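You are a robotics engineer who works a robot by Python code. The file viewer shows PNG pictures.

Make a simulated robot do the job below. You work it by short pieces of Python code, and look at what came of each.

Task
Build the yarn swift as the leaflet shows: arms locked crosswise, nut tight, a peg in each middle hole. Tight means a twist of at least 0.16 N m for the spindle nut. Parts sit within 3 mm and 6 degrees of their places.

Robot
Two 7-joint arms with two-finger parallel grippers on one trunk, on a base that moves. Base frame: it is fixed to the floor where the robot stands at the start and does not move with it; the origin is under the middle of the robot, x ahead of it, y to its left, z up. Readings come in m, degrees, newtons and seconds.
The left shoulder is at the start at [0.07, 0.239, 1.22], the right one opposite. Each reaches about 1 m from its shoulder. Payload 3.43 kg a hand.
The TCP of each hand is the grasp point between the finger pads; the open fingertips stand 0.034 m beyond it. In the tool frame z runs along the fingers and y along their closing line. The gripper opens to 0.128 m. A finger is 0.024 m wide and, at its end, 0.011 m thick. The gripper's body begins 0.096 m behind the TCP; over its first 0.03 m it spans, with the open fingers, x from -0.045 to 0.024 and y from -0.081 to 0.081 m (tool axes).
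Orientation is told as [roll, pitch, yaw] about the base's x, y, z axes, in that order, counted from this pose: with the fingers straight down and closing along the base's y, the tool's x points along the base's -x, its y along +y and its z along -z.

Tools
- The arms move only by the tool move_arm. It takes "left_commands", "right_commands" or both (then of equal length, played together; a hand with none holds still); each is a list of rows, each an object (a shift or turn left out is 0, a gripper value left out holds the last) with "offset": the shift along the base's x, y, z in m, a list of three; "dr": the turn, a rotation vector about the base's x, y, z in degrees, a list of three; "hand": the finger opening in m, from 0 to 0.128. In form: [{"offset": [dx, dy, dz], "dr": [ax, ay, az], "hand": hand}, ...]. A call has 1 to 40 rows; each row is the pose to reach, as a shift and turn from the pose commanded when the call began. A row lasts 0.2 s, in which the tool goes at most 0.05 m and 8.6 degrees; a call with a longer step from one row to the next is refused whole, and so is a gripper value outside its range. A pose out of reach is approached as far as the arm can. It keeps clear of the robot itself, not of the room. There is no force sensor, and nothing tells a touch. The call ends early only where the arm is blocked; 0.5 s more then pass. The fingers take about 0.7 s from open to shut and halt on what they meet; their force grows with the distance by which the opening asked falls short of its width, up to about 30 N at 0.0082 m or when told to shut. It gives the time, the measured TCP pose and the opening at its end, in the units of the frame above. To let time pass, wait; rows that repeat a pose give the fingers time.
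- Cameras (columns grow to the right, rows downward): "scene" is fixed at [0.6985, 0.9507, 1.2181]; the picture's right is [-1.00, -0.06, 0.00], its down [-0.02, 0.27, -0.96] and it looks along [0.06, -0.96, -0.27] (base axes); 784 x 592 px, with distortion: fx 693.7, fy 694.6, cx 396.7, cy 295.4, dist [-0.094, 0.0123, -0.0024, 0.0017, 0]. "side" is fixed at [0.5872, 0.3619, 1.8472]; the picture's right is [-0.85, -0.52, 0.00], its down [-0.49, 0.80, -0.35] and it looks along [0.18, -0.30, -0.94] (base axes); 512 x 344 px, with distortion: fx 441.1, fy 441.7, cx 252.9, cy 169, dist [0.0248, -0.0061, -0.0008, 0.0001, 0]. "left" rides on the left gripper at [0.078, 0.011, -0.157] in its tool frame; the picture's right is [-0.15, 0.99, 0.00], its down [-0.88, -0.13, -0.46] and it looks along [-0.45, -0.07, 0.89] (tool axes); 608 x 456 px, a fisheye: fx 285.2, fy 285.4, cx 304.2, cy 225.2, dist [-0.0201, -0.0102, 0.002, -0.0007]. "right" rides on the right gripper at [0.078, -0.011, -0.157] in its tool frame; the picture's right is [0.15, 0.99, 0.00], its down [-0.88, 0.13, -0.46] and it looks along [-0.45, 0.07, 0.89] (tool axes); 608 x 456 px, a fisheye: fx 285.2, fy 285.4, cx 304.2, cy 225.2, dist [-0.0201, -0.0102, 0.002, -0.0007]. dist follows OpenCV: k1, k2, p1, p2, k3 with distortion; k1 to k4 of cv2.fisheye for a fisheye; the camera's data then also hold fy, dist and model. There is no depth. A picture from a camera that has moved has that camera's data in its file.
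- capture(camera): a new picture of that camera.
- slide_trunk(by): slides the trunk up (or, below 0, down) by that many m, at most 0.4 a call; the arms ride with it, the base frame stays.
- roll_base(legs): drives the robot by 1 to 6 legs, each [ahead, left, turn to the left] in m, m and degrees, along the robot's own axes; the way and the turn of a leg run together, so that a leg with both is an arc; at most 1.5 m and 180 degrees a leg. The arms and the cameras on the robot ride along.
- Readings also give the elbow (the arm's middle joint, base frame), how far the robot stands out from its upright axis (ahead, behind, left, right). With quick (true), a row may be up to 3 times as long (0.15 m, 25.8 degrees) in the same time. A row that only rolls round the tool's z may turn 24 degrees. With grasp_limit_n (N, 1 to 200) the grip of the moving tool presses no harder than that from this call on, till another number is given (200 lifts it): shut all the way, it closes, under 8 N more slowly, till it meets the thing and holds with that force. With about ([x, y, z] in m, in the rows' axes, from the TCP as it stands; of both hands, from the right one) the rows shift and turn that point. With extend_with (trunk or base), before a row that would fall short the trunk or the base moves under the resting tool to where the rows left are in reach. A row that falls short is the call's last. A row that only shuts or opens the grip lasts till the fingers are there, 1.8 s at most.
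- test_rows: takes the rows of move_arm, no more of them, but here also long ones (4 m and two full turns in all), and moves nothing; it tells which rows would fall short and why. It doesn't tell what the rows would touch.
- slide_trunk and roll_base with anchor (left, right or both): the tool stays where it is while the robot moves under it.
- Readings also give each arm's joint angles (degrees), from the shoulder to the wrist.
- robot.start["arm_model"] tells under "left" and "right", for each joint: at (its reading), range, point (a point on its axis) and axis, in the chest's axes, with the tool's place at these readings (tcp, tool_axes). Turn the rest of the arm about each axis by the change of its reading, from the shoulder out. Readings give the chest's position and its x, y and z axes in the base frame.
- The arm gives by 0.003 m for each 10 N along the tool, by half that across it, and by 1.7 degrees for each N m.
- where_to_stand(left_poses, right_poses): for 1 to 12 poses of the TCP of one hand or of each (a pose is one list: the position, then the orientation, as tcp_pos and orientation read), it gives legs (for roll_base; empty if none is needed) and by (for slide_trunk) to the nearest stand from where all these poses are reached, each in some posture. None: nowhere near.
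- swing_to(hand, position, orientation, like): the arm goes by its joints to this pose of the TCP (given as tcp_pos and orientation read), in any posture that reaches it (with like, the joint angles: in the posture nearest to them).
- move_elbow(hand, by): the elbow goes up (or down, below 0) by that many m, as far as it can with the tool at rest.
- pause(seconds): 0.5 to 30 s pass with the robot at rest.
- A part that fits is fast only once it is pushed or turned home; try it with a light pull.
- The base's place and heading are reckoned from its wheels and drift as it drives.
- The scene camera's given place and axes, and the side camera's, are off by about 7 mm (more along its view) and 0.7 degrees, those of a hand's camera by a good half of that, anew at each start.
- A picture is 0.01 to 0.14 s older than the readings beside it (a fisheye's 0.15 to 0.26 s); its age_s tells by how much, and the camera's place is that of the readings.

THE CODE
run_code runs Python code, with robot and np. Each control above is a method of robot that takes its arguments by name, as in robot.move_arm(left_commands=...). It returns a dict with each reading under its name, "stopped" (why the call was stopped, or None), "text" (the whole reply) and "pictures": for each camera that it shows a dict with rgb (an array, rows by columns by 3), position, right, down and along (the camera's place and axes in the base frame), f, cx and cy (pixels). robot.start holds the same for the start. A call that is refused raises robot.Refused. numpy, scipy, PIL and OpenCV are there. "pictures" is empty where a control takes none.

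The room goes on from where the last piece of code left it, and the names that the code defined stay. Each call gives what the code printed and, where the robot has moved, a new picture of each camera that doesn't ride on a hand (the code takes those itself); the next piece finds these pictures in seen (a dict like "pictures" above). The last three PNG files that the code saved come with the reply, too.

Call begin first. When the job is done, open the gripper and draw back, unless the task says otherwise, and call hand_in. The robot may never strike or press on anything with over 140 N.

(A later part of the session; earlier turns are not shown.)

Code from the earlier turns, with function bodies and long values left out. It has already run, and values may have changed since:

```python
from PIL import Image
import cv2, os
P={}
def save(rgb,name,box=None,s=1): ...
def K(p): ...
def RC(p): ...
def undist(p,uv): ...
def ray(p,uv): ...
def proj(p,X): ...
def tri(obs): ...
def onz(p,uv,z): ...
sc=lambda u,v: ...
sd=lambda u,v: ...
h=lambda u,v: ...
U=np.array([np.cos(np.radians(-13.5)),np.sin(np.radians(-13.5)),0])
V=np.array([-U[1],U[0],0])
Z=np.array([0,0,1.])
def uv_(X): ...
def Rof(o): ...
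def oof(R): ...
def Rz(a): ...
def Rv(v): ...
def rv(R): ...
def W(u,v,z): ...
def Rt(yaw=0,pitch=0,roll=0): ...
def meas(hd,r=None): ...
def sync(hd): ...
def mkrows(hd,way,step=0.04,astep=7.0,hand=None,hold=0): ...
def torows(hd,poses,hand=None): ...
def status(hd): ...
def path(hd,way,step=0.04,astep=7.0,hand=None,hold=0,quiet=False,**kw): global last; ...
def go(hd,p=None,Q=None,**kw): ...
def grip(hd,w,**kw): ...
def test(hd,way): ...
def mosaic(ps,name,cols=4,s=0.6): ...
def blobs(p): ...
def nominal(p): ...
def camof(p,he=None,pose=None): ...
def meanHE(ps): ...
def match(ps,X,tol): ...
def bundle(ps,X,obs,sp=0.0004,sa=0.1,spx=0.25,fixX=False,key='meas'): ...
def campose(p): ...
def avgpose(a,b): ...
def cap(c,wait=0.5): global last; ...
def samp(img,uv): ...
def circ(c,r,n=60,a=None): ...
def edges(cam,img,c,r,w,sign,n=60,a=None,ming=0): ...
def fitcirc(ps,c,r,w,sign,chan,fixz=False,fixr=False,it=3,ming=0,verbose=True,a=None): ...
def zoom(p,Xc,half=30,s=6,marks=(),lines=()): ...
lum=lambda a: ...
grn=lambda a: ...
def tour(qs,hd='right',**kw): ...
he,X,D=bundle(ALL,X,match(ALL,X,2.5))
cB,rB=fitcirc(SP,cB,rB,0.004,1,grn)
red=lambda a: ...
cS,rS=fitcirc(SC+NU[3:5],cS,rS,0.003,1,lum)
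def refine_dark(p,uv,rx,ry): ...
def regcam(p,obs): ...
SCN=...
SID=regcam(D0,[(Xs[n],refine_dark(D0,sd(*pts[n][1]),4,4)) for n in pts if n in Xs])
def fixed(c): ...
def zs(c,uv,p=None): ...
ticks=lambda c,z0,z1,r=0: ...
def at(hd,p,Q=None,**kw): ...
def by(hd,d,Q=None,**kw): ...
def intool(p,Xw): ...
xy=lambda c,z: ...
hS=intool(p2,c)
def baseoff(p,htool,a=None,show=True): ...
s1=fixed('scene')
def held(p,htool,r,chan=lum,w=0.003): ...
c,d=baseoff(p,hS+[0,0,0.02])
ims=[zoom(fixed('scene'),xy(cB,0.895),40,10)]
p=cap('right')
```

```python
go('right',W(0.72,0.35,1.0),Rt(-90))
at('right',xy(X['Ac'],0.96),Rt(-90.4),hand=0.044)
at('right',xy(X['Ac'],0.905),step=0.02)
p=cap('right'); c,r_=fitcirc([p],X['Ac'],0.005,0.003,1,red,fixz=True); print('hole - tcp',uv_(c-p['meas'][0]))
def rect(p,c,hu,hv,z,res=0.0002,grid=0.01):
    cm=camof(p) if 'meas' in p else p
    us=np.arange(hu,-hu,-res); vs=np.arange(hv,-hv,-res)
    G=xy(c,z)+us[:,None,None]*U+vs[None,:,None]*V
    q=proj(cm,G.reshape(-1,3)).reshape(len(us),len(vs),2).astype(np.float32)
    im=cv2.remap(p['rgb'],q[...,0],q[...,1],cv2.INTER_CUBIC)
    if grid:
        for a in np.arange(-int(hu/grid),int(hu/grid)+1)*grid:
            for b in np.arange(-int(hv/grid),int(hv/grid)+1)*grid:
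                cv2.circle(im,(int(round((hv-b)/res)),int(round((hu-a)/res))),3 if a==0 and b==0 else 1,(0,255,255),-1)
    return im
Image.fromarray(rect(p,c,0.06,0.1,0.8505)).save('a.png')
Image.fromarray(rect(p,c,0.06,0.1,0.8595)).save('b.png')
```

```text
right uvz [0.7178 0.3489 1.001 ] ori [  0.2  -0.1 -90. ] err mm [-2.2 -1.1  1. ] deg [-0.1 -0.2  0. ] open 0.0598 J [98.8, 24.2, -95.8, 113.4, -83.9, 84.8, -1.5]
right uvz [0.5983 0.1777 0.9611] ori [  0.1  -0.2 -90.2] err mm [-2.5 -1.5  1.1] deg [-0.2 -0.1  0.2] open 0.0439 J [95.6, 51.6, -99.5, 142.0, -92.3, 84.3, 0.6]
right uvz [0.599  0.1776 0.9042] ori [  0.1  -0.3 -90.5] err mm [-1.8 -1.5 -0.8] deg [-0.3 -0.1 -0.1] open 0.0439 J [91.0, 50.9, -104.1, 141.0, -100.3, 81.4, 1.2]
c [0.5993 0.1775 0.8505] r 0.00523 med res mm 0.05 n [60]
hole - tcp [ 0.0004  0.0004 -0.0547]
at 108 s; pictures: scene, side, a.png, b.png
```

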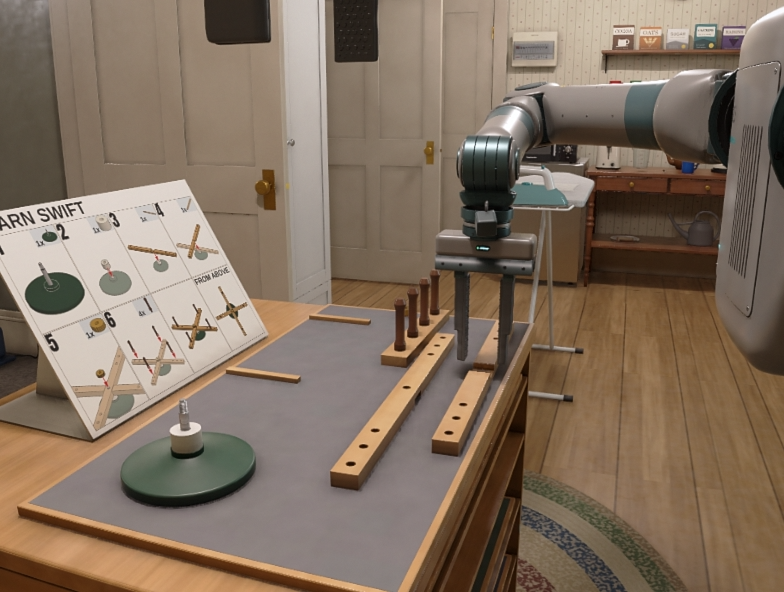

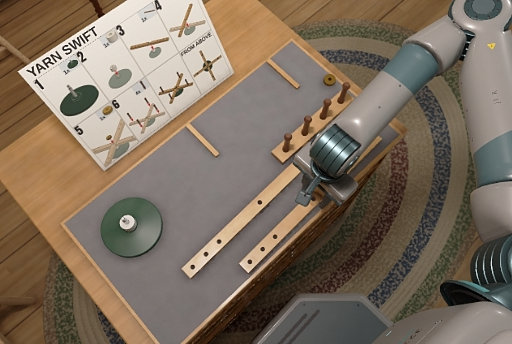

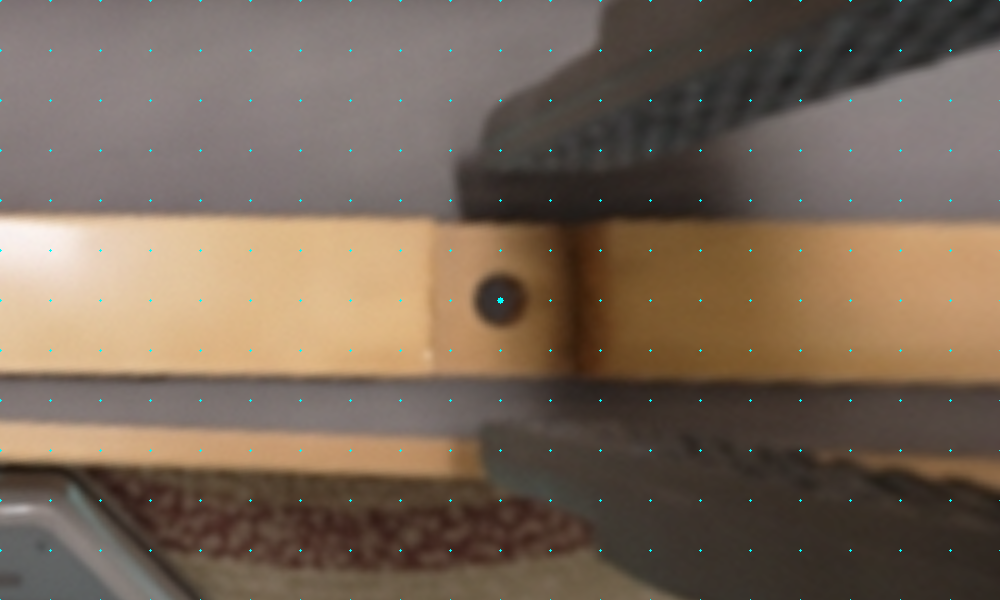

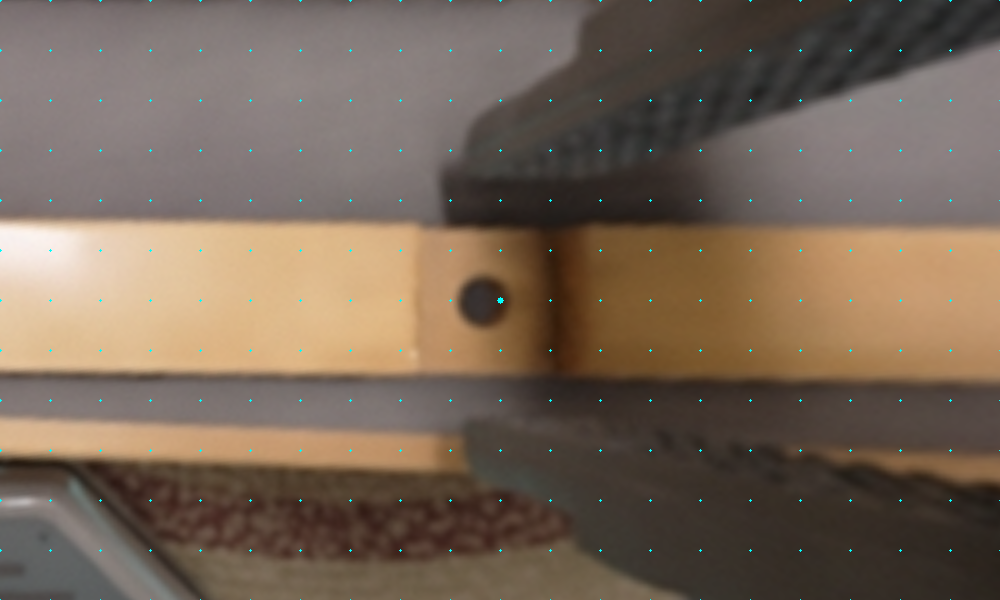

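```python
dA=(X['A1']-X['A7']); dA[2]=0; dA/=np.linalg.norm(dA)
gA=X['Ac']-dA*0.029+U*0.0005
at('right',xy(gA,0.897),Rt(-90.4),hand=0.034,step=0.01)
p=cap('right'); c,r_=fitcirc([p],X['Ac'],0.005,0.003,1,red,fixz=True); print('hole in tool',intool(p,c))
s1=fixed('scene')
mosaic([zoom(s1,xy(gA,0.86),40,10),zoom(p,xy(gA,0.86),50,8)],'a.png',2,1)
```

```text
right uvz [0.5988 0.1495 0.8974] ori [  0.   -0.2 -90.2] err mm [-2.2 -0.6  0.4] deg [-0.2  0.   0.2] open 0.0338 J [90.2, 55.9, -104.8, 140.7, -101.6, 80.9, -3.9]
c [0.5989 0.1783 0.8505] r 0.0054 med res mm 0.06 n [60]
hole in tool [0.0294 0.0004 0.0463]
at 110 s; pictures: scene, side, a.png
```

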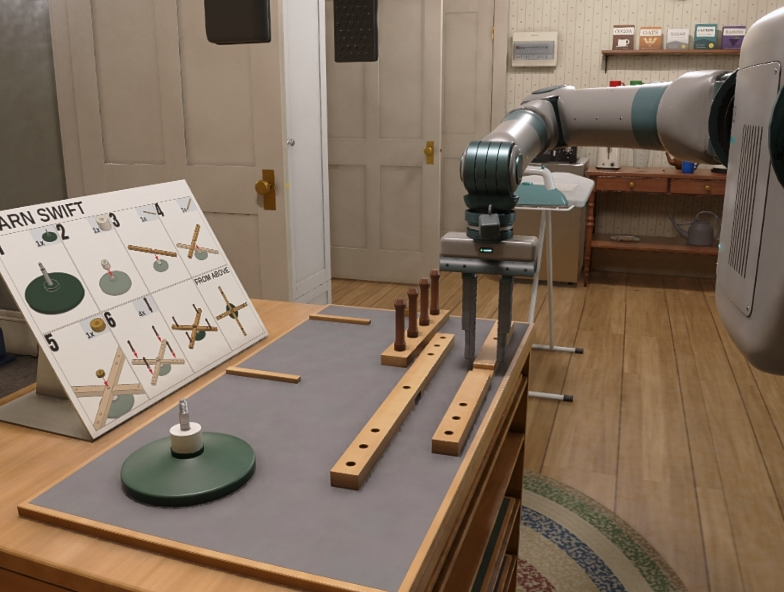

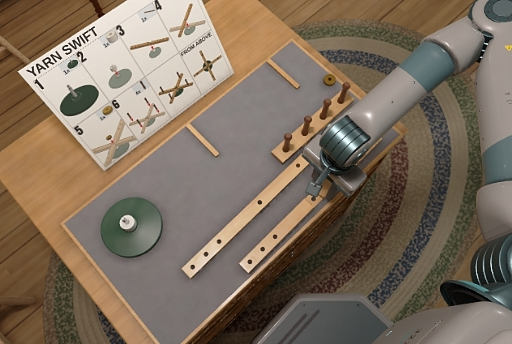

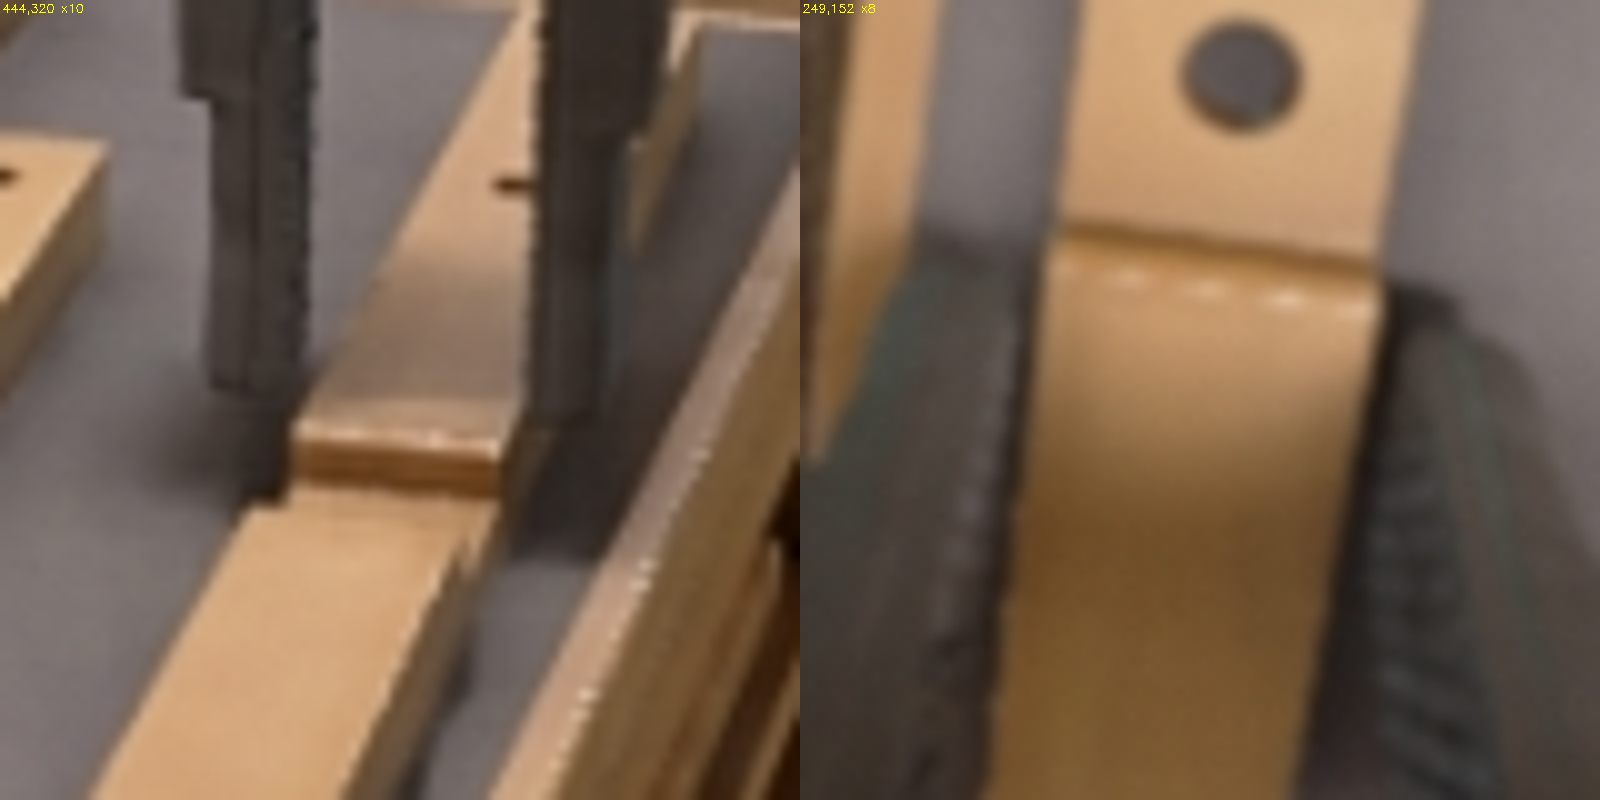

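```python
by('right',W(0.0004,0,-0.017),step=0.005)
p=cap('right'); c,r_=fitcirc([p],X['Ac'],0.005,0.003,1,red,fixz=True); print('hole in tool',intool(p,c))
ims=[zoom(fixed('scene'),xy(gA,0.86),40,8)]
grip('right',0.0,grasp_limit_n=30)
p=cap('right'); c,r_=fitcirc([p],X['Ac'],0.005,0.003,1,red,fixz=True); hA=intool(p,c); print('hole in tool',hA)
pA0=p
TA={n:intool(p,X[n]-X['Ac']+c) for n in X if n[0]=='A'}
by('right',[0,0,0.03],step=0.01)
p=cap('right'); print(held(p,hA,0.0053,red))
t,Q=p['meas']; s1=fixed('scene')
ims+=[zoom(s1,t+Q@TA['A2'],40,8,marks=[np.array([t+Q@TA[n] for n in TA])]),zoom(s1,t+Q@TA['A6'],40,8,marks=[np.array([t+Q@TA[n] for n in TA])])]
mosaic(ims,'a.png',3,1)
save(p['rgb'],'b.png',s=1.5)
```

```text
right uvz [0.5998 0.1493 0.8806] ori [ -0.1  -0.3 -90.2] err mm [-1.6 -0.9  0.6] deg [-0.3  0.1  0.2] open 0.0338 J [88.1, 55.5, -105.6, 139.9, -104.2, 80.2, -3.9]
c [0.5988 0.1777 0.8505] r 0.00536 med res mm 0.04 n [60]
hole in tool [ 0.0291 -0.0007  0.0297]
right uvz [0.5997 0.1491 0.8808] ori [ -0.1  -0.3 -90.2] err mm [-1.8 -1.   0.8] deg [-0.3  0.1  0.2] open 0.0295 J [88.1, 55.5, -105.5, 139.9, -104.2, 80.2, -3.9]
c [0.6    0.1776 0.8505] r 0.00537 med res mm 0.06 n [60]
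hole in tool [0.0291 0.0005 0.0298]
right uvz [0.5997 0.1491 0.9099] ori [ -0.1  -0.4 -90.3] err mm [-1.8 -1.  -0.1] deg [-0.4  0.1  0.1] open 0.0296 J [91.4, 55.9, -103.3, 141.0, -99.3, 82.1, -4.0]
[0.029  0.0005 0.0298]
at 115 s; pictures: scene, side, a.png, b.png
```

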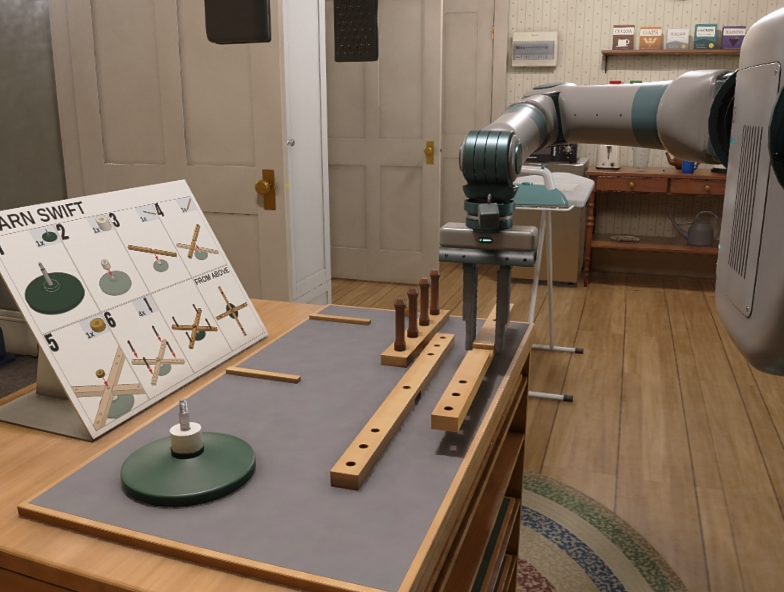

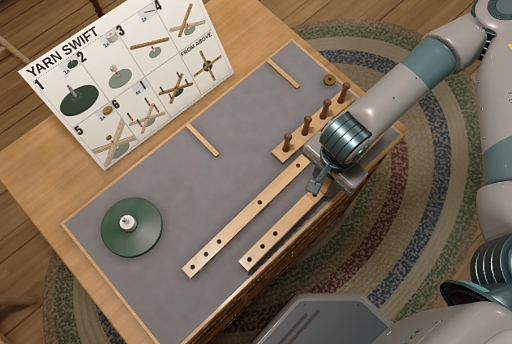

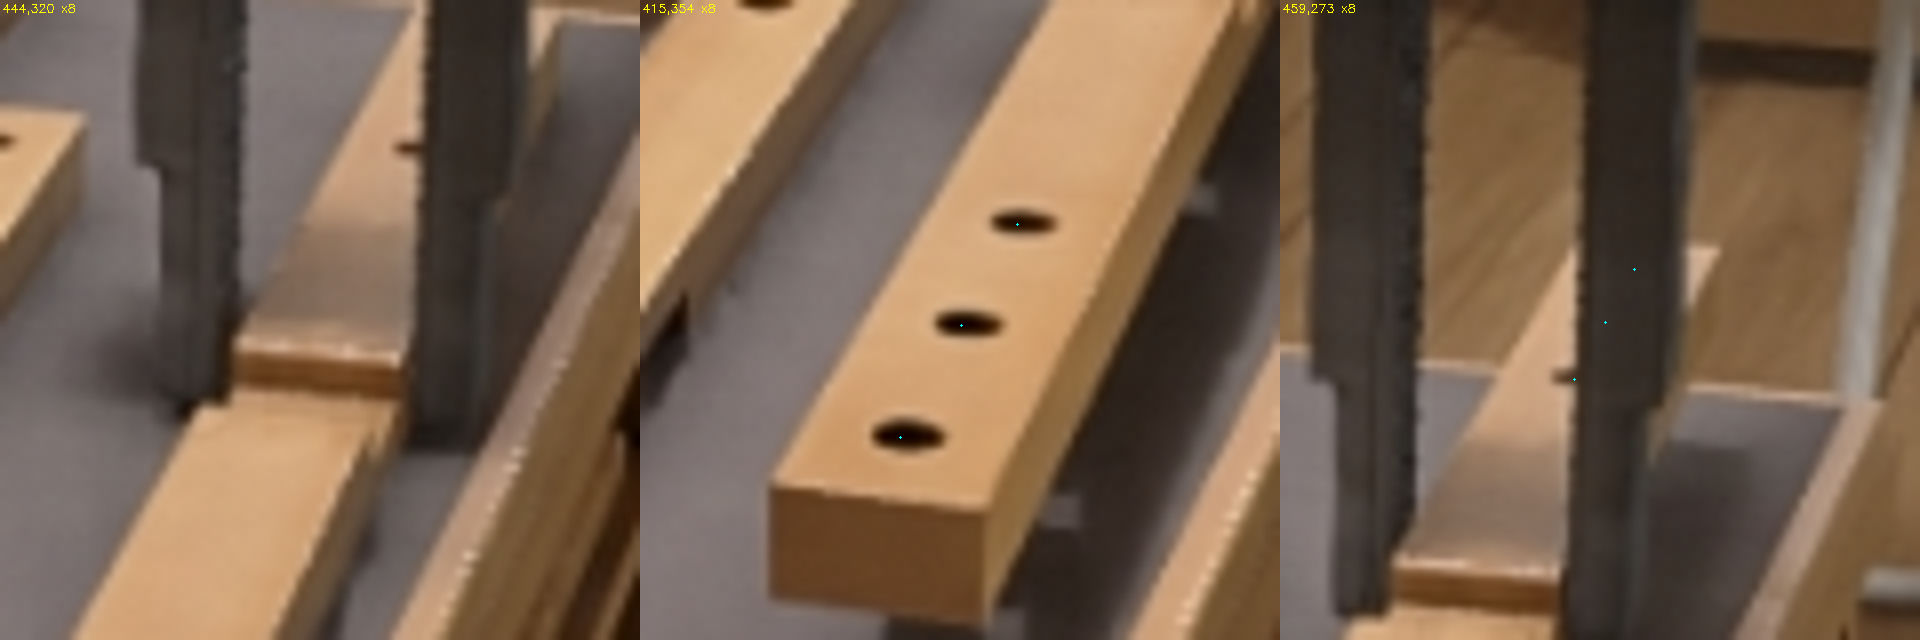

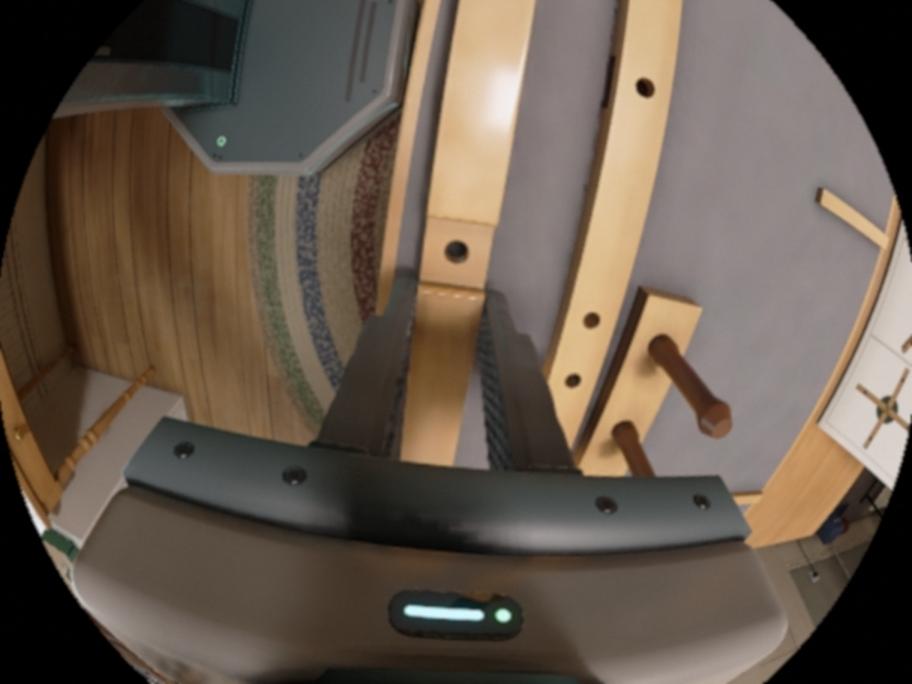

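```python
Xc,e=tri([(P['left'],h(738,348)),(P['right'],h(830,378))]); print('chair top',uv_(Xc),e)
print(uv_(onz(P['left'],h(570,210),0)))
pl=robot.capture(camera='left')['pictures']['left']; save(pl['rgb'],'a.png',s=1.5)
for n,a,b in [('leaf near bottom',(93,440),(105,170)),('leaf far bottom',(267,336),(234,73))]:
    Xc,e=tri([(SCN,a),(SID,b)]); print(n,uv_(Xc),e)
print(uv_(onz(SID,(18,71),1.07)))
```

```text
chair top [0.8448 0.9829 0.8516] [array([-1.3, -3.3]), array([0.4, 2.4])]
[0.8359 0.9692 0.    ]
leaf near bottom [1.0126 0.479  0.8318] [array([0.6, 0.2]), array([-0.3, -0.1])]
leaf far bottom [0.987  0.0628 0.8315] [array([0.8, 0.2]), array([-0.4, -0.2])]
[1.1832 0.4707 1.07  ]
at 115 s; pictures: a.png
```

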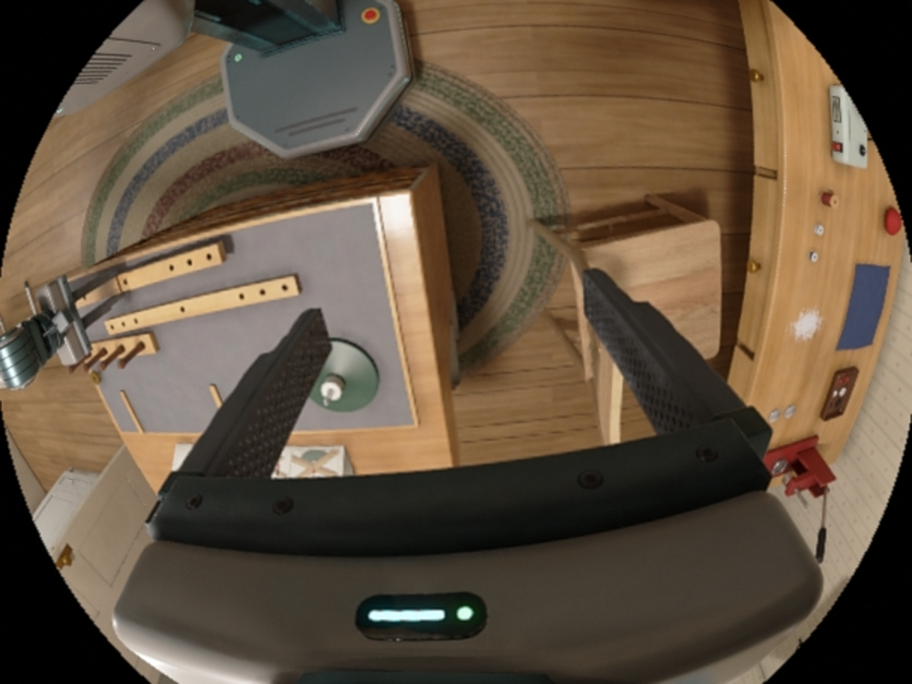

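```python
def place_pose(htool,target,Q): return target-Q@htool
upA=pA0['meas'][1].T@Z
by('right',[0,0,0.10],step=0.025)
QA=Rt(-70.4)
at('right',place_pose(hA+[0,0,0.009],xy(cB,0.97),QA),QA,step=0.025)
at('right',place_pose(hA+[0,0,0.009],xy(cB,0.932),QA),QA,step=0.01)
p=cap('right'); print(held(p,hA,0.0053,red)); c,d=baseoff(p,hA+0.009*-upA)
print('arm tilt',uv_(p['meas'][1]@upA)*57.3)
s1=fixed('scene')
mosaic([zoom(s1,xy(cB,0.925),40,10,marks=[ticks(cB,0.87,0.96)]),zoom(p,c,100,4,marks=[circ(c,rB)])],'a.png',2,1)
```

```text
right uvz [0.6007 0.1487 1.0111] ori [ -0.1  -0.4 -90.3] err mm [-0.8 -1.4  1.1] deg [-0.4  0.1  0.1] open 0.0296 J [103.9, 56.5, -96.9, 141.1, -81.7, 87.4, -5.8]
right uvz [0.8609 0.4947 1.0083] ori [  0.1  -0.1 -70.5] err mm [-0.9 -1.  -0.5] deg [-0.1 -0.1 -0.1] open 0.0296 J [96.7, -0.2, -94.3, 67.9, -82.5, 88.4, -41.7]
right uvz [0.8597 0.4945 0.9705] ori [  0.1  -0.1 -70.5] err mm [-2.  -1.2 -0.3] deg [-0.1 -0.1 -0.1] open 0.0296 J [93.9, -0.2, -95.8, 68.4, -84.5, 85.9, -41.2]
[0.0294 0.0005 0.0298]
c [0.8502 0.5223 0.8511] r 0.07018 med res mm 0.15 n [40]
spindle - part (mm) [ 0.12 -0.09] part z 0.931 tilt [ 0.1461 -0.039 ]
arm tilt [-0.1082 -0.2621 57.2993]
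at 122 s; pictures: scene, side, a.png
```

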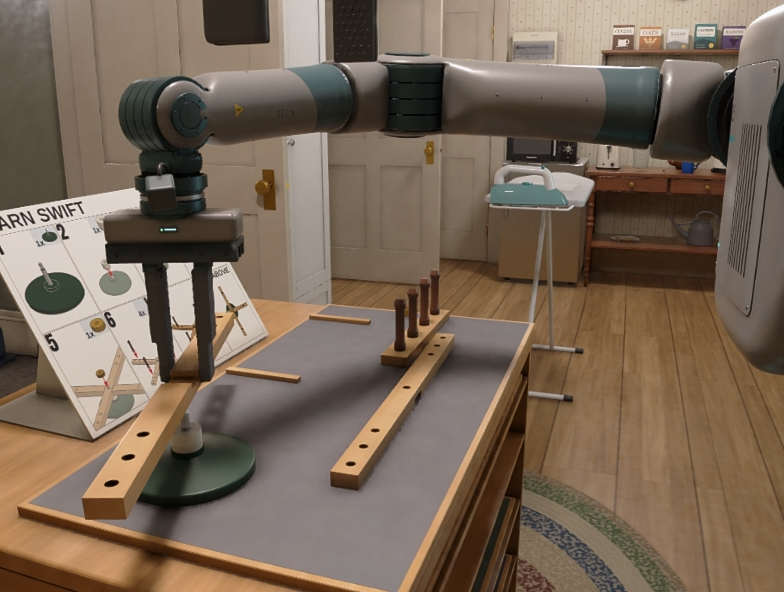

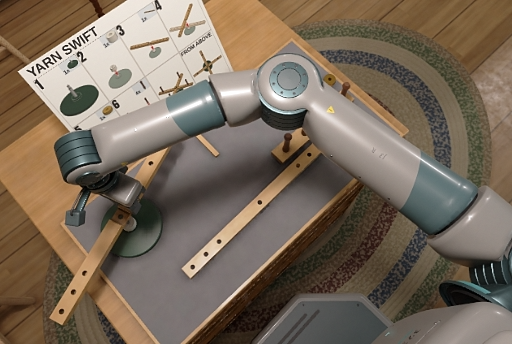

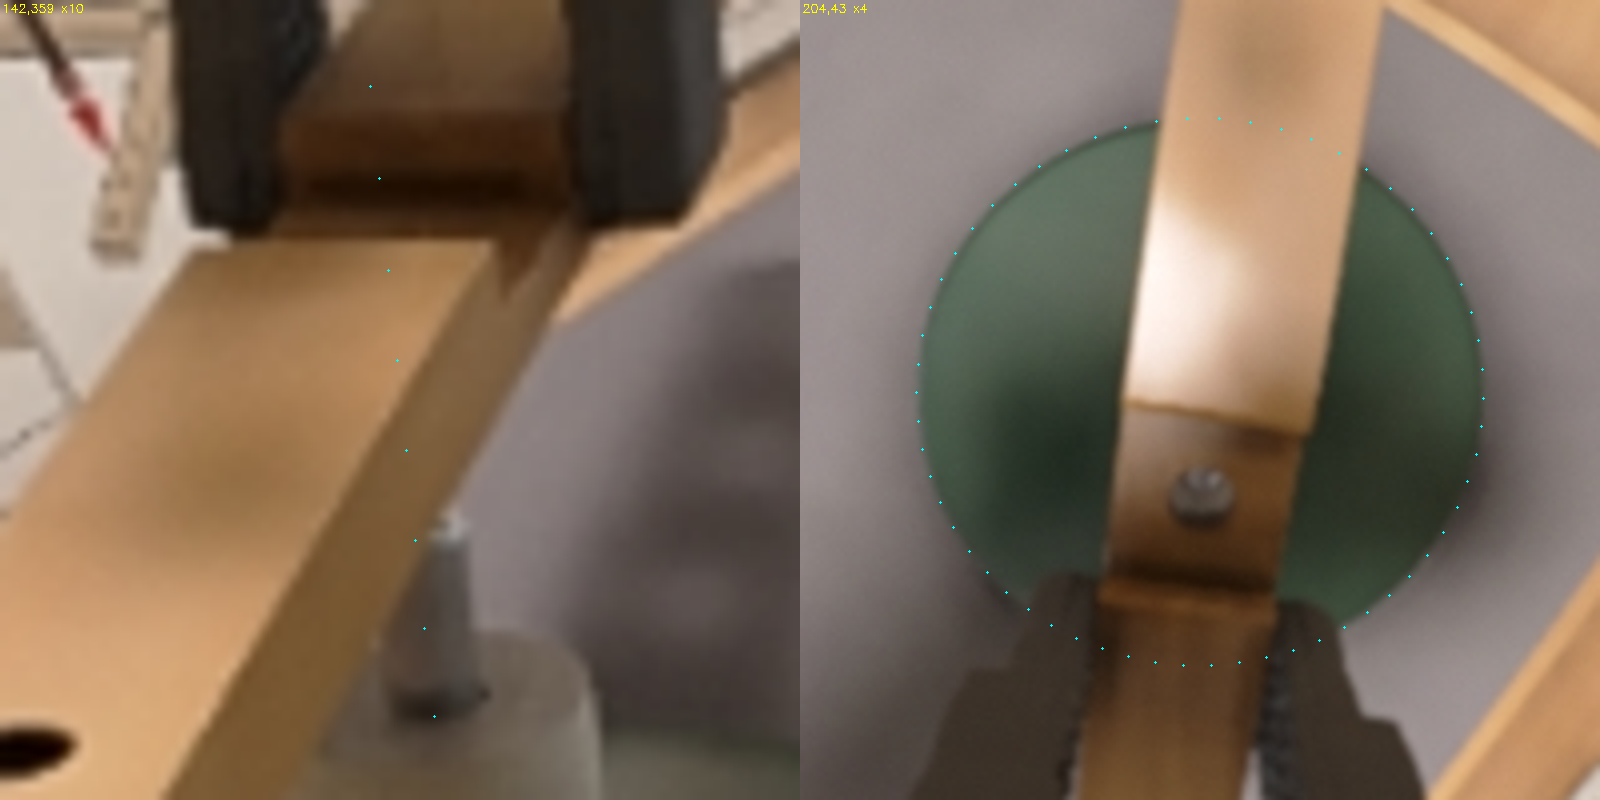

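```python
ims=[]
def notchdiff(p,p0,Xt,half=14):
    q=proj(camof(p0),p0['meas'][0]+p0['meas'][1]@Xt).round().astype(int)
    f=lambda a:cv2.GaussianBlur(a['rgb'][q[1]-half:q[1]+half,q[0]-half*2:q[0]+half*2].mean(2),(0,0),0.8)
    return cv2.phaseCorrelate(f(p0),f(p))
for dz in [-0.008,-0.008,-0.006,-0.006]:
    by('right',[0,0,dz],step=0.004)
    p=cap('right'); c,d=baseoff(p,hA+0.009*-upA)
    ims.append(zoom(p,p['meas'][0]+p['meas'][1]@hA,30,8,marks=[circ(p['meas'][0]+p['meas'][1]@hA,0.0055,12)]))
    if np.linalg.norm(d[:2])>0.0004: by('right',xy(d,0)*0.6,quiet=True)
mosaic(ims,'a.png',4,1)
```

```text
right uvz [0.8599 0.4934 0.9628] ori [  0.1  -0.1 -70.5] err mm [-1.9 -2.3  0. ] deg [-0.1 -0.1 -0.1] open 0.0296 J [93.3, -0.2, -96.1, 68.4, -84.9, 85.4, -41.2]
c [0.8506 0.5218 0.8511] r 0.07018 med res mm 0.06 n [39]
spindle - part (mm) [0.27 0.01] part z 0.9234 tilt [ 0.1169 -0.0798]
right uvz [0.86   0.4947 0.9542] ori [  0.1  -0.1 -70.5] err mm [-1.8 -1.  -0.6] deg [-0.1 -0.1 -0.1] open 0.0296 J [92.7, -0.3, -96.4, 68.3, -85.4, 84.9, -41.2]
c [0.8511 0.5213 0.8511] r 0.07018 med res mm 0.15 n [40]
spindle - part (mm) [ 0.59 -0.42] part z 0.9151 tilt [ 0.0995 -0.0712]
right uvz [0.8615 0.4945 0.9484] ori [  0.1   0.  -70.5] err mm [-0.7 -1.  -0.4] deg [ 0.  -0.1 -0.1] open 0.0296 J [92.3, -0.2, -96.6, 68.3, -85.7, 84.4, -41.3]
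c [0.851  0.5226 0.8511] r 0.07018 med res mm 0.16 n [40]
spindle - part (mm) [-0.25  0.31] part z 0.9091 tilt [ 0.0502 -0.0269]
right uvz [0.8603 0.4944 0.9421] ori [  0.1   0.  -70.5] err mm [-1.9 -1.1 -0.7] deg [ 0.  -0.1 -0.1] open 0.0296 J [91.8, -0.2, -96.9, 68.2, -86.0, 84.0, -41.4]
c [0.851  0.5228 0.8511] r 0.07018 med res mm 0.1 n [40]
spindle - part (mm) [-0.04  0.45] part z 0.9033 tilt [0.0525 0.0595]
at 128 s; pictures: scene, side, a.png
```

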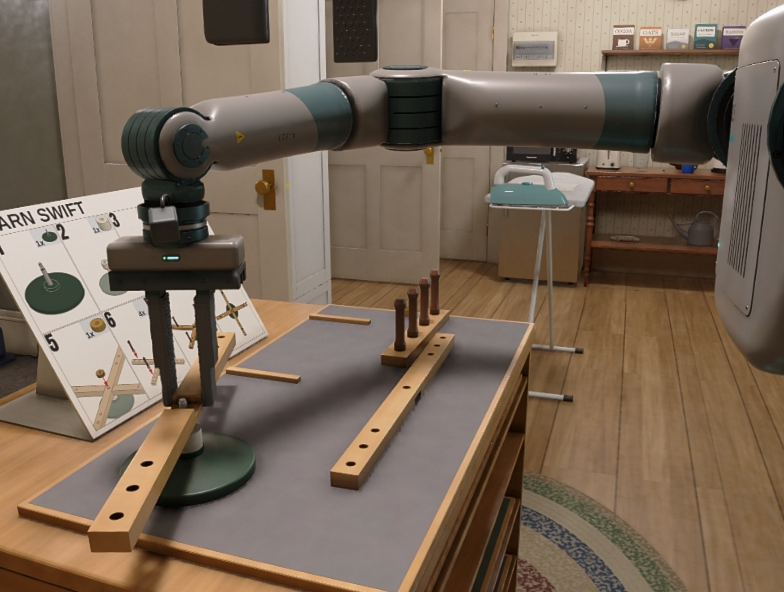

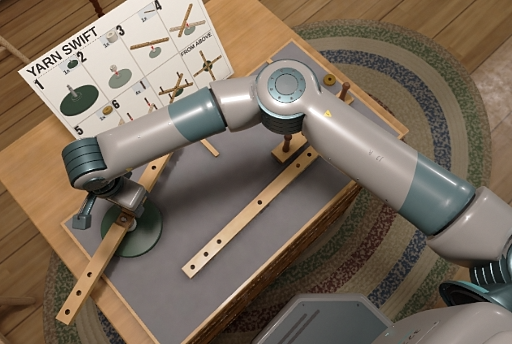

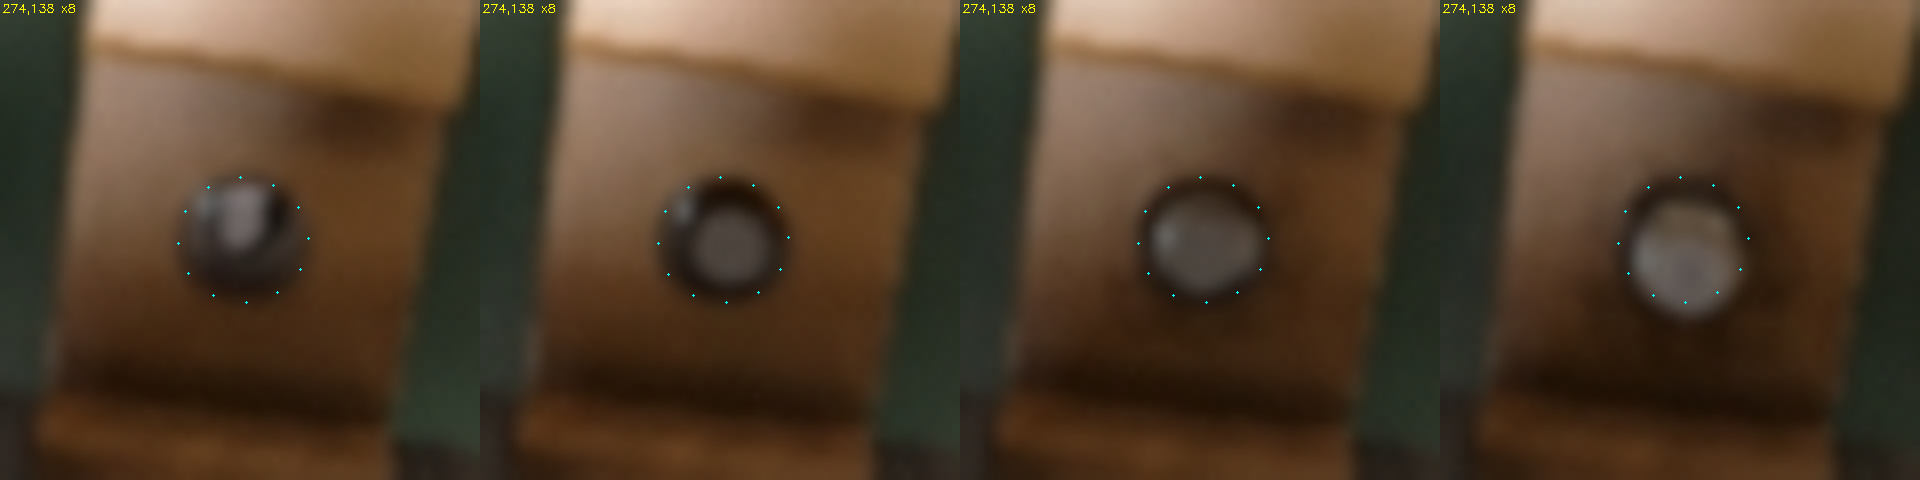

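```python
by('right',[0,0,-0.0115],step=0.003)
p=cap('right'); c,d=baseoff(p,hA+0.009*-upA)
ims=[zoom(fixed('scene'),xy(cB,0.9),40,10)]
grip('right',0.05)
by('right',[0,0,0.06],step=0.015)
p=cap('right')
ims.append(zoom(fixed('scene'),xy(cB,0.9),40,10))
mosaic(ims,'a.png',2,1); save(p['rgb'],'b.png',s=1.5)
```

```text
right uvz [0.8603 0.4955 0.9312] ori [  0.1  -0.1 -70.5] err mm [-1.8 -0.2 -0.1] deg [-0.1 -0.1 -0.1] open 0.0296 J [90.9, -0.4, -97.4, 68.0, -86.6, 83.4, -41.3]
c [0.8504 0.5223 0.8511] r 0.07018 med res mm 0.13 n [41]
spindle - part (mm) [ 0.17 -0.39] part z 0.8922 tilt [ 0.1296 -0.0586]
right uvz [0.8602 0.4939 0.9311] ori [  0.   -0.1 -70.5] err mm [-1.9 -1.9 -0.2] deg [-0.1 -0.  -0.1] open 0.0496 J [90.9, -0.4, -97.4, 68.0, -86.6, 83.4, -41.2]
right uvz [0.8609 0.4947 0.9912] ori [  0.   -0.1 -70.5] err mm [-1.2 -1.  -0.1] deg [-0.1 -0.  -0.1] open 0.0496 J [95.4, -0.2, -94.7, 68.0, -83.5, 87.5, -41.6]
at 132 s; pictures: scene, side, a.png, b.png
```

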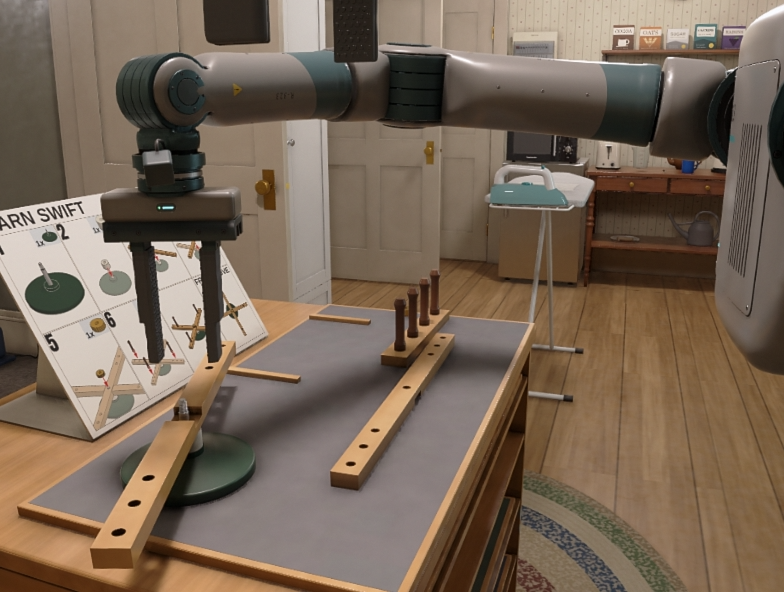

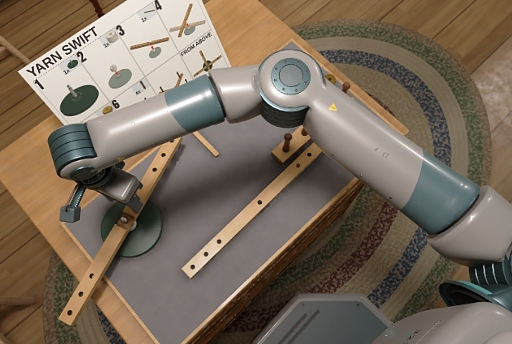

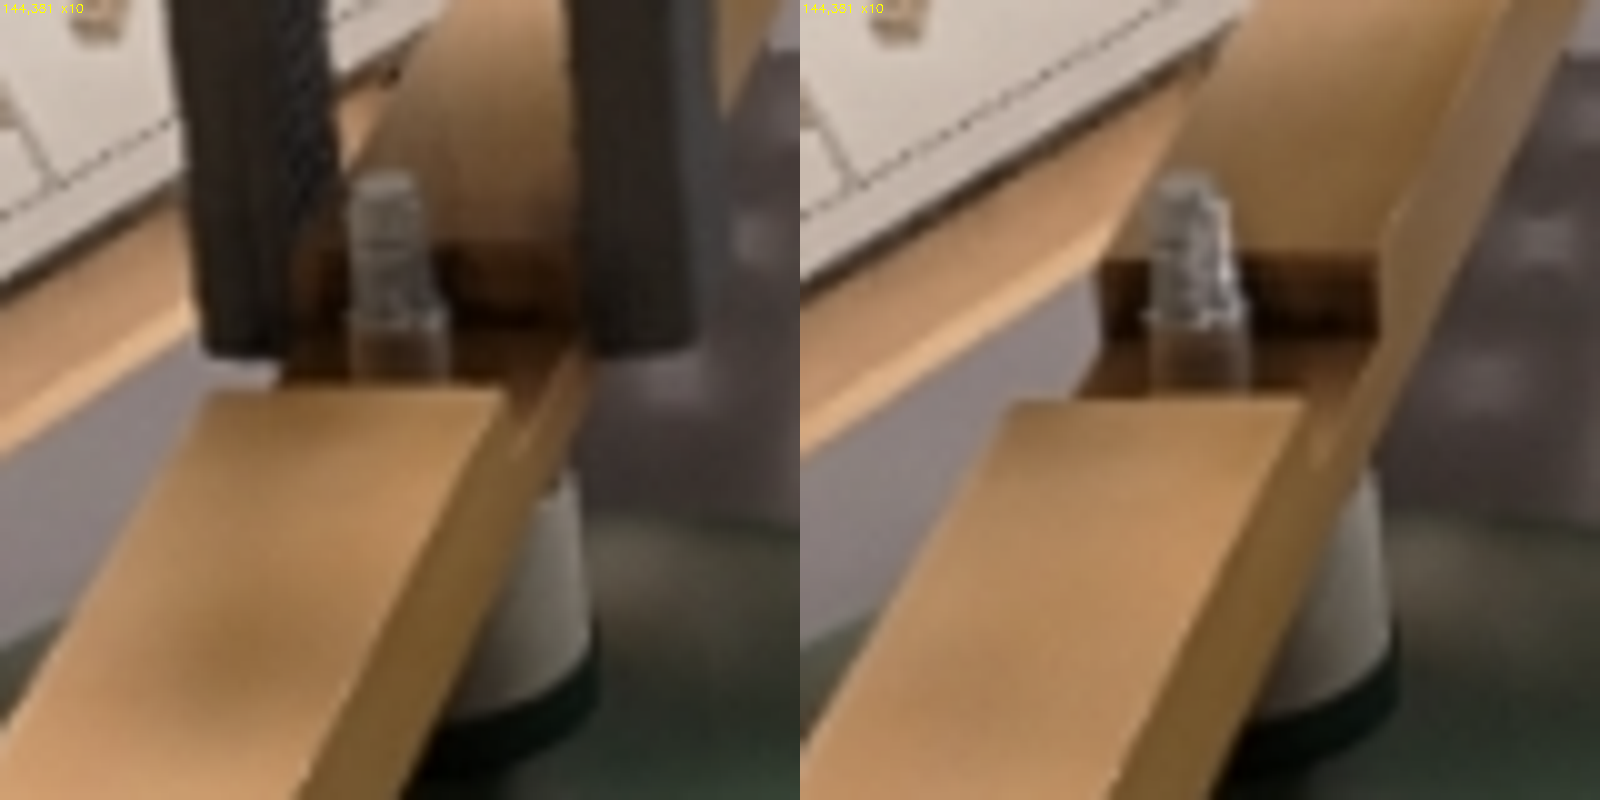

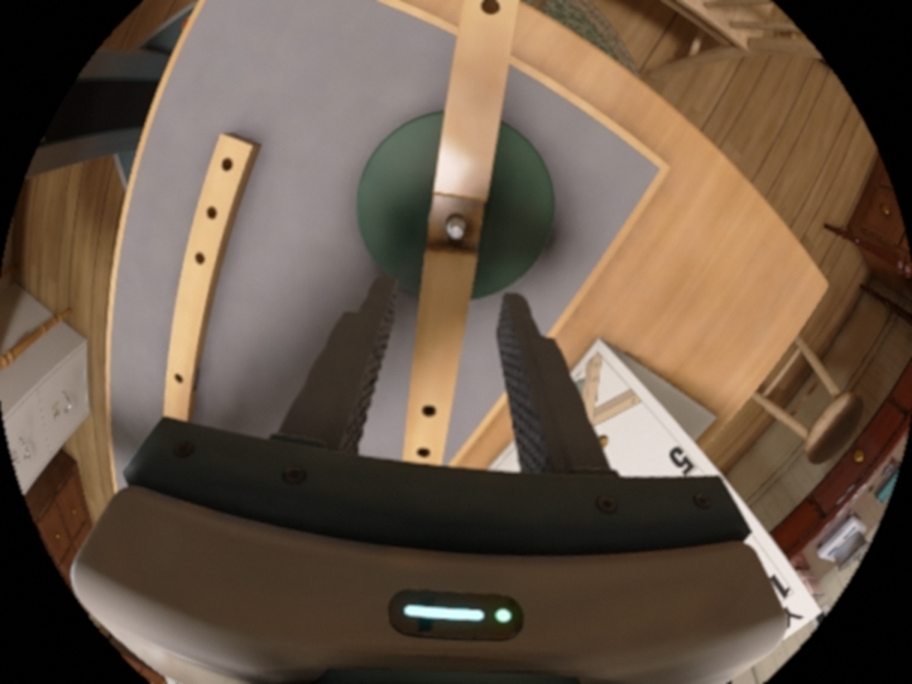

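```python
def dirv(a): return np.cos(np.radians(a))*U+np.sin(np.radians(a))*V
def ang(d): return np.degrees(np.arctan2(d@V,d@U))
def holes_on(p,angle,z=0.909,c0=None,rs=(-.21,-.17,-.13,.13,.17,.21),tol=8):
    c0=cB if c0 is None else c0
    cm=camof(p); b=blobs(p); out={}
    for r_ in rs:
        q=proj(cm,xy(c0,z)+dirv(angle)*r_); d=np.hypot(*(b[:,:2]-q).T)
        if len(d) and d.min()<tol: out[r_]=onz(cm,b[d.argmin(),:2],z)
    return out
def heading(H):
    rs=np.array(list(H)); Pn=np.array(list(H.values())); A=np.linalg.lstsq(np.c_[np.ones(len(rs)),rs],Pn,rcond=None)[0]
    print('centre',uv_(A[0]),'angle',round(ang(A[1]),2),'scale',np.linalg.norm(A[1]).round(4),list(H)); return A[0],ang(A[1])
heading(holes_on(p,109.6))
AP=tour([(0.84,0.50,1.03,-20,0,0),(0.83,0.50,1.03,20,0,0)])
for q in AP: cA,angA=heading(holes_on(q,109.6))
dB=(X['B1']-X['B7']); dB[2]=0; dB/=np.linalg.norm(dB); print(ang(dB))
gB=X['Bc']-dB*0.034
QB=Rt(ang(dB)-180)
at('right',xy(gB,1.01),QB,hand=0.045)
at('right',xy(gB,0.90),step=0.025)
p=cap('right'); c,r_=fitcirc([p],X['Bc'],0.005,0.003,1,red,fixz=True); print('hole in tool',intool(p,c))
save(p['rgb'],'a.png',s=1.5)
```

```text
centre [0.8511 0.5222 0.909 ] angle 109.43 scale 1.0013 [-0.17, -0.13, 0.13]
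right uvz [0.8385 0.4995 1.0294] ori [  0.1  -0.1 -20.1] err mm [-1.5 -0.5 -0.6] deg [ 0.1 -0.1 -0.1] open 0.0496 J [97.3, 0.6, -91.1, 72.6, -83.0, 91.1, -87.9]
right uvz [0.828  0.5001 1.0303] ori [ 0.2  0.2 20. ] err mm [-2.   0.1  0.3] deg [ 0.1  0.3 -0. ] open 0.0496 J [97.0, 1.2, -90.5, 74.7, -83.1, 91.3, -126.3]
centre [0.8504 0.5224 0.909 ] angle 109.38 scale 1.0002 [-0.21, -0.17, 0.13, 0.17, 0.21]
centre [0.8501 0.5223 0.909 ] angle 109.5 scale 1.0009 [-0.21, -0.17, -0.13, 0.13, 0.17, 0.21]
89.69615293831195
right uvz [0.6781 0.24   1.0102] ori [  0.2  -0.2 -90.4] err mm [-4.4 -2.3  0.2] deg [-0.2 -0.2 -0.1] open 0.0451 J [101.6, 40.1, -96.5, 126.1, -82.6, 85.7, -4.4]
right uvz [0.6808 0.2402 0.9   ] ori [  0.2  -0.2 -90.3] err mm [-1.6 -2.2  0. ] deg [-0.2 -0.2  0. ] open 0.0451 J [90.8, 39.2, -102.7, 125.3, -97.0, 79.8, -3.0]
c [0.681  0.2747 0.8592] r 0.0053 med res mm 0.06 n [60]
hole in tool [0.035  0.0012 0.0405]
at 143 s; pictures: scene, side, a.png
```

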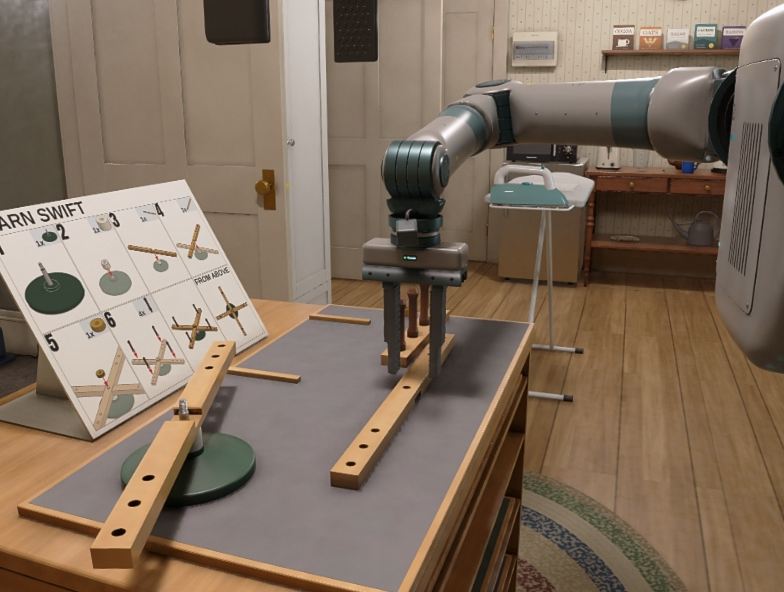

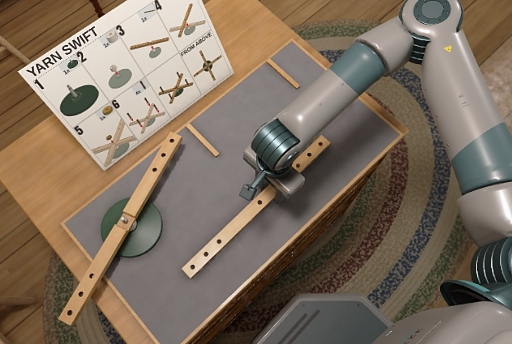

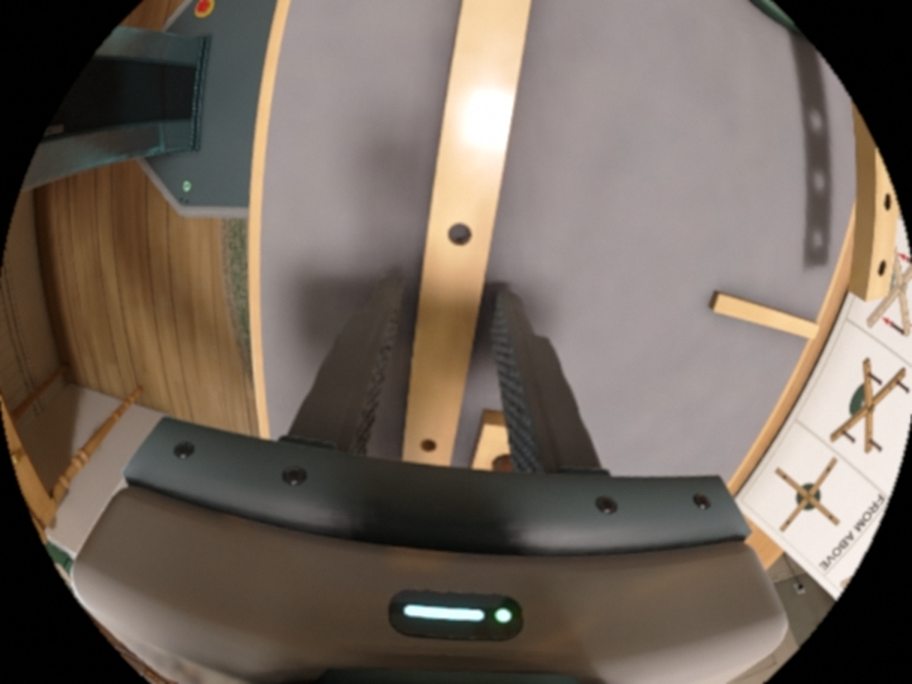

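```python
angA=109.44
by('right',W(0.0006,0.001,-0.021),step=0.007)
grip('right',0.0,grasp_limit_n=30)
p=cap('right'); c,r_=fitcirc([p],X['Bc'],0.005,0.003,1,red,fixz=True); hB=intool(p,c); print('hole in tool',hB)
pB0=p; upB=p['meas'][1].T@Z
H=holes_on(p,89.7,0.8594,X['Bc']); print({k:intool(p,v) for k,v in H.items()})
by('right',[0,0,0.03],step=0.01)
by('right',[0,0,0.11],step=0.025)
p=cap('right'); print(held(p,hB,0.0053,red))
QB2=Rt(angA-90)
print(test('right',[(W(0.72,0.42,1.02),Rt(-90)),(W(0.73,0.48,1.02),QB2),(place_pose(hB,xy(cB,0.99),QB2),QB2),(place_pose(hB,xy(cB,0.908),QB2),QB2)]))
go('right',W(0.72,0.42,1.02),Rt(-90),step=0.03)
go('right',W(0.73,0.48,1.02),QB2,astep=5)
p=cap('right'); print(held(p,hB,0.0053,red)); save(p['rgb'],'a.png',s=1.5)
```

```text
right uvz [0.6811 0.2419 0.8803] ori [  0.1  -0.2 -90.3] err mm [-2.  -1.5  1.3] deg [-0.2 -0.1  0. ] open 0.0451 J [88.6, 38.8, -103.6, 124.5, -99.6, 78.8, -2.8]
right uvz [0.681  0.2421 0.8803] ori [  0.1  -0.2 -90.3] err mm [-2.1 -1.3  1.3] deg [-0.2 -0.1  0. ] open 0.0294 J [88.6, 38.7, -103.6, 124.5, -99.5, 78.9, -2.8]
c [0.6814 0.2751 0.8592] r 0.00536 med res mm 0.06 n [60]
hole in tool [0.0331 0.0006 0.0209]
{}
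right uvz [0.681  0.2418 0.9094] ori [  0.1  -0.3 -90.3] err mm [-2.1 -1.6  0.4] deg [-0.3 -0.1  0. ] open 0.0295 J [91.5, 38.9, -102.5, 125.2, -96.0, 80.2, -2.9]
right uvz [0.6814 0.2408 1.0197] ori [  0.   -0.3 -90.3] err mm [-1.7 -2.5  0.7] deg [-0.3  0.   0. ] open 0.0295 J [101.8, 39.7, -95.7, 125.5, -81.8, 86.5, -4.6]
[0.0332 0.0007 0.0209]
every row is in reach
right uvz [0.7176 0.4178 1.0202] ori [  0.1  -0.2 -89.9] err mm [-2.4 -2.2  0.2] deg [-0.2 -0.1  0.1] open 0.0295 J [100.8, 14.9, -94.8, 107.1, -81.1, 85.1, 1.3]
right uvz [0.7288 0.4785 1.0198] ori [ 0.2 -0.3 19.3] err mm [-1.2 -1.5 -0.2] deg [ 0.3 -0.2 -0.1] open 0.0295 J [96.4, 7.1, -89.3, 98.5, -83.9, 90.2, -107.8]
[0.0332 0.0006 0.0209]
at 156 s; pictures: scene, side, a.png
```

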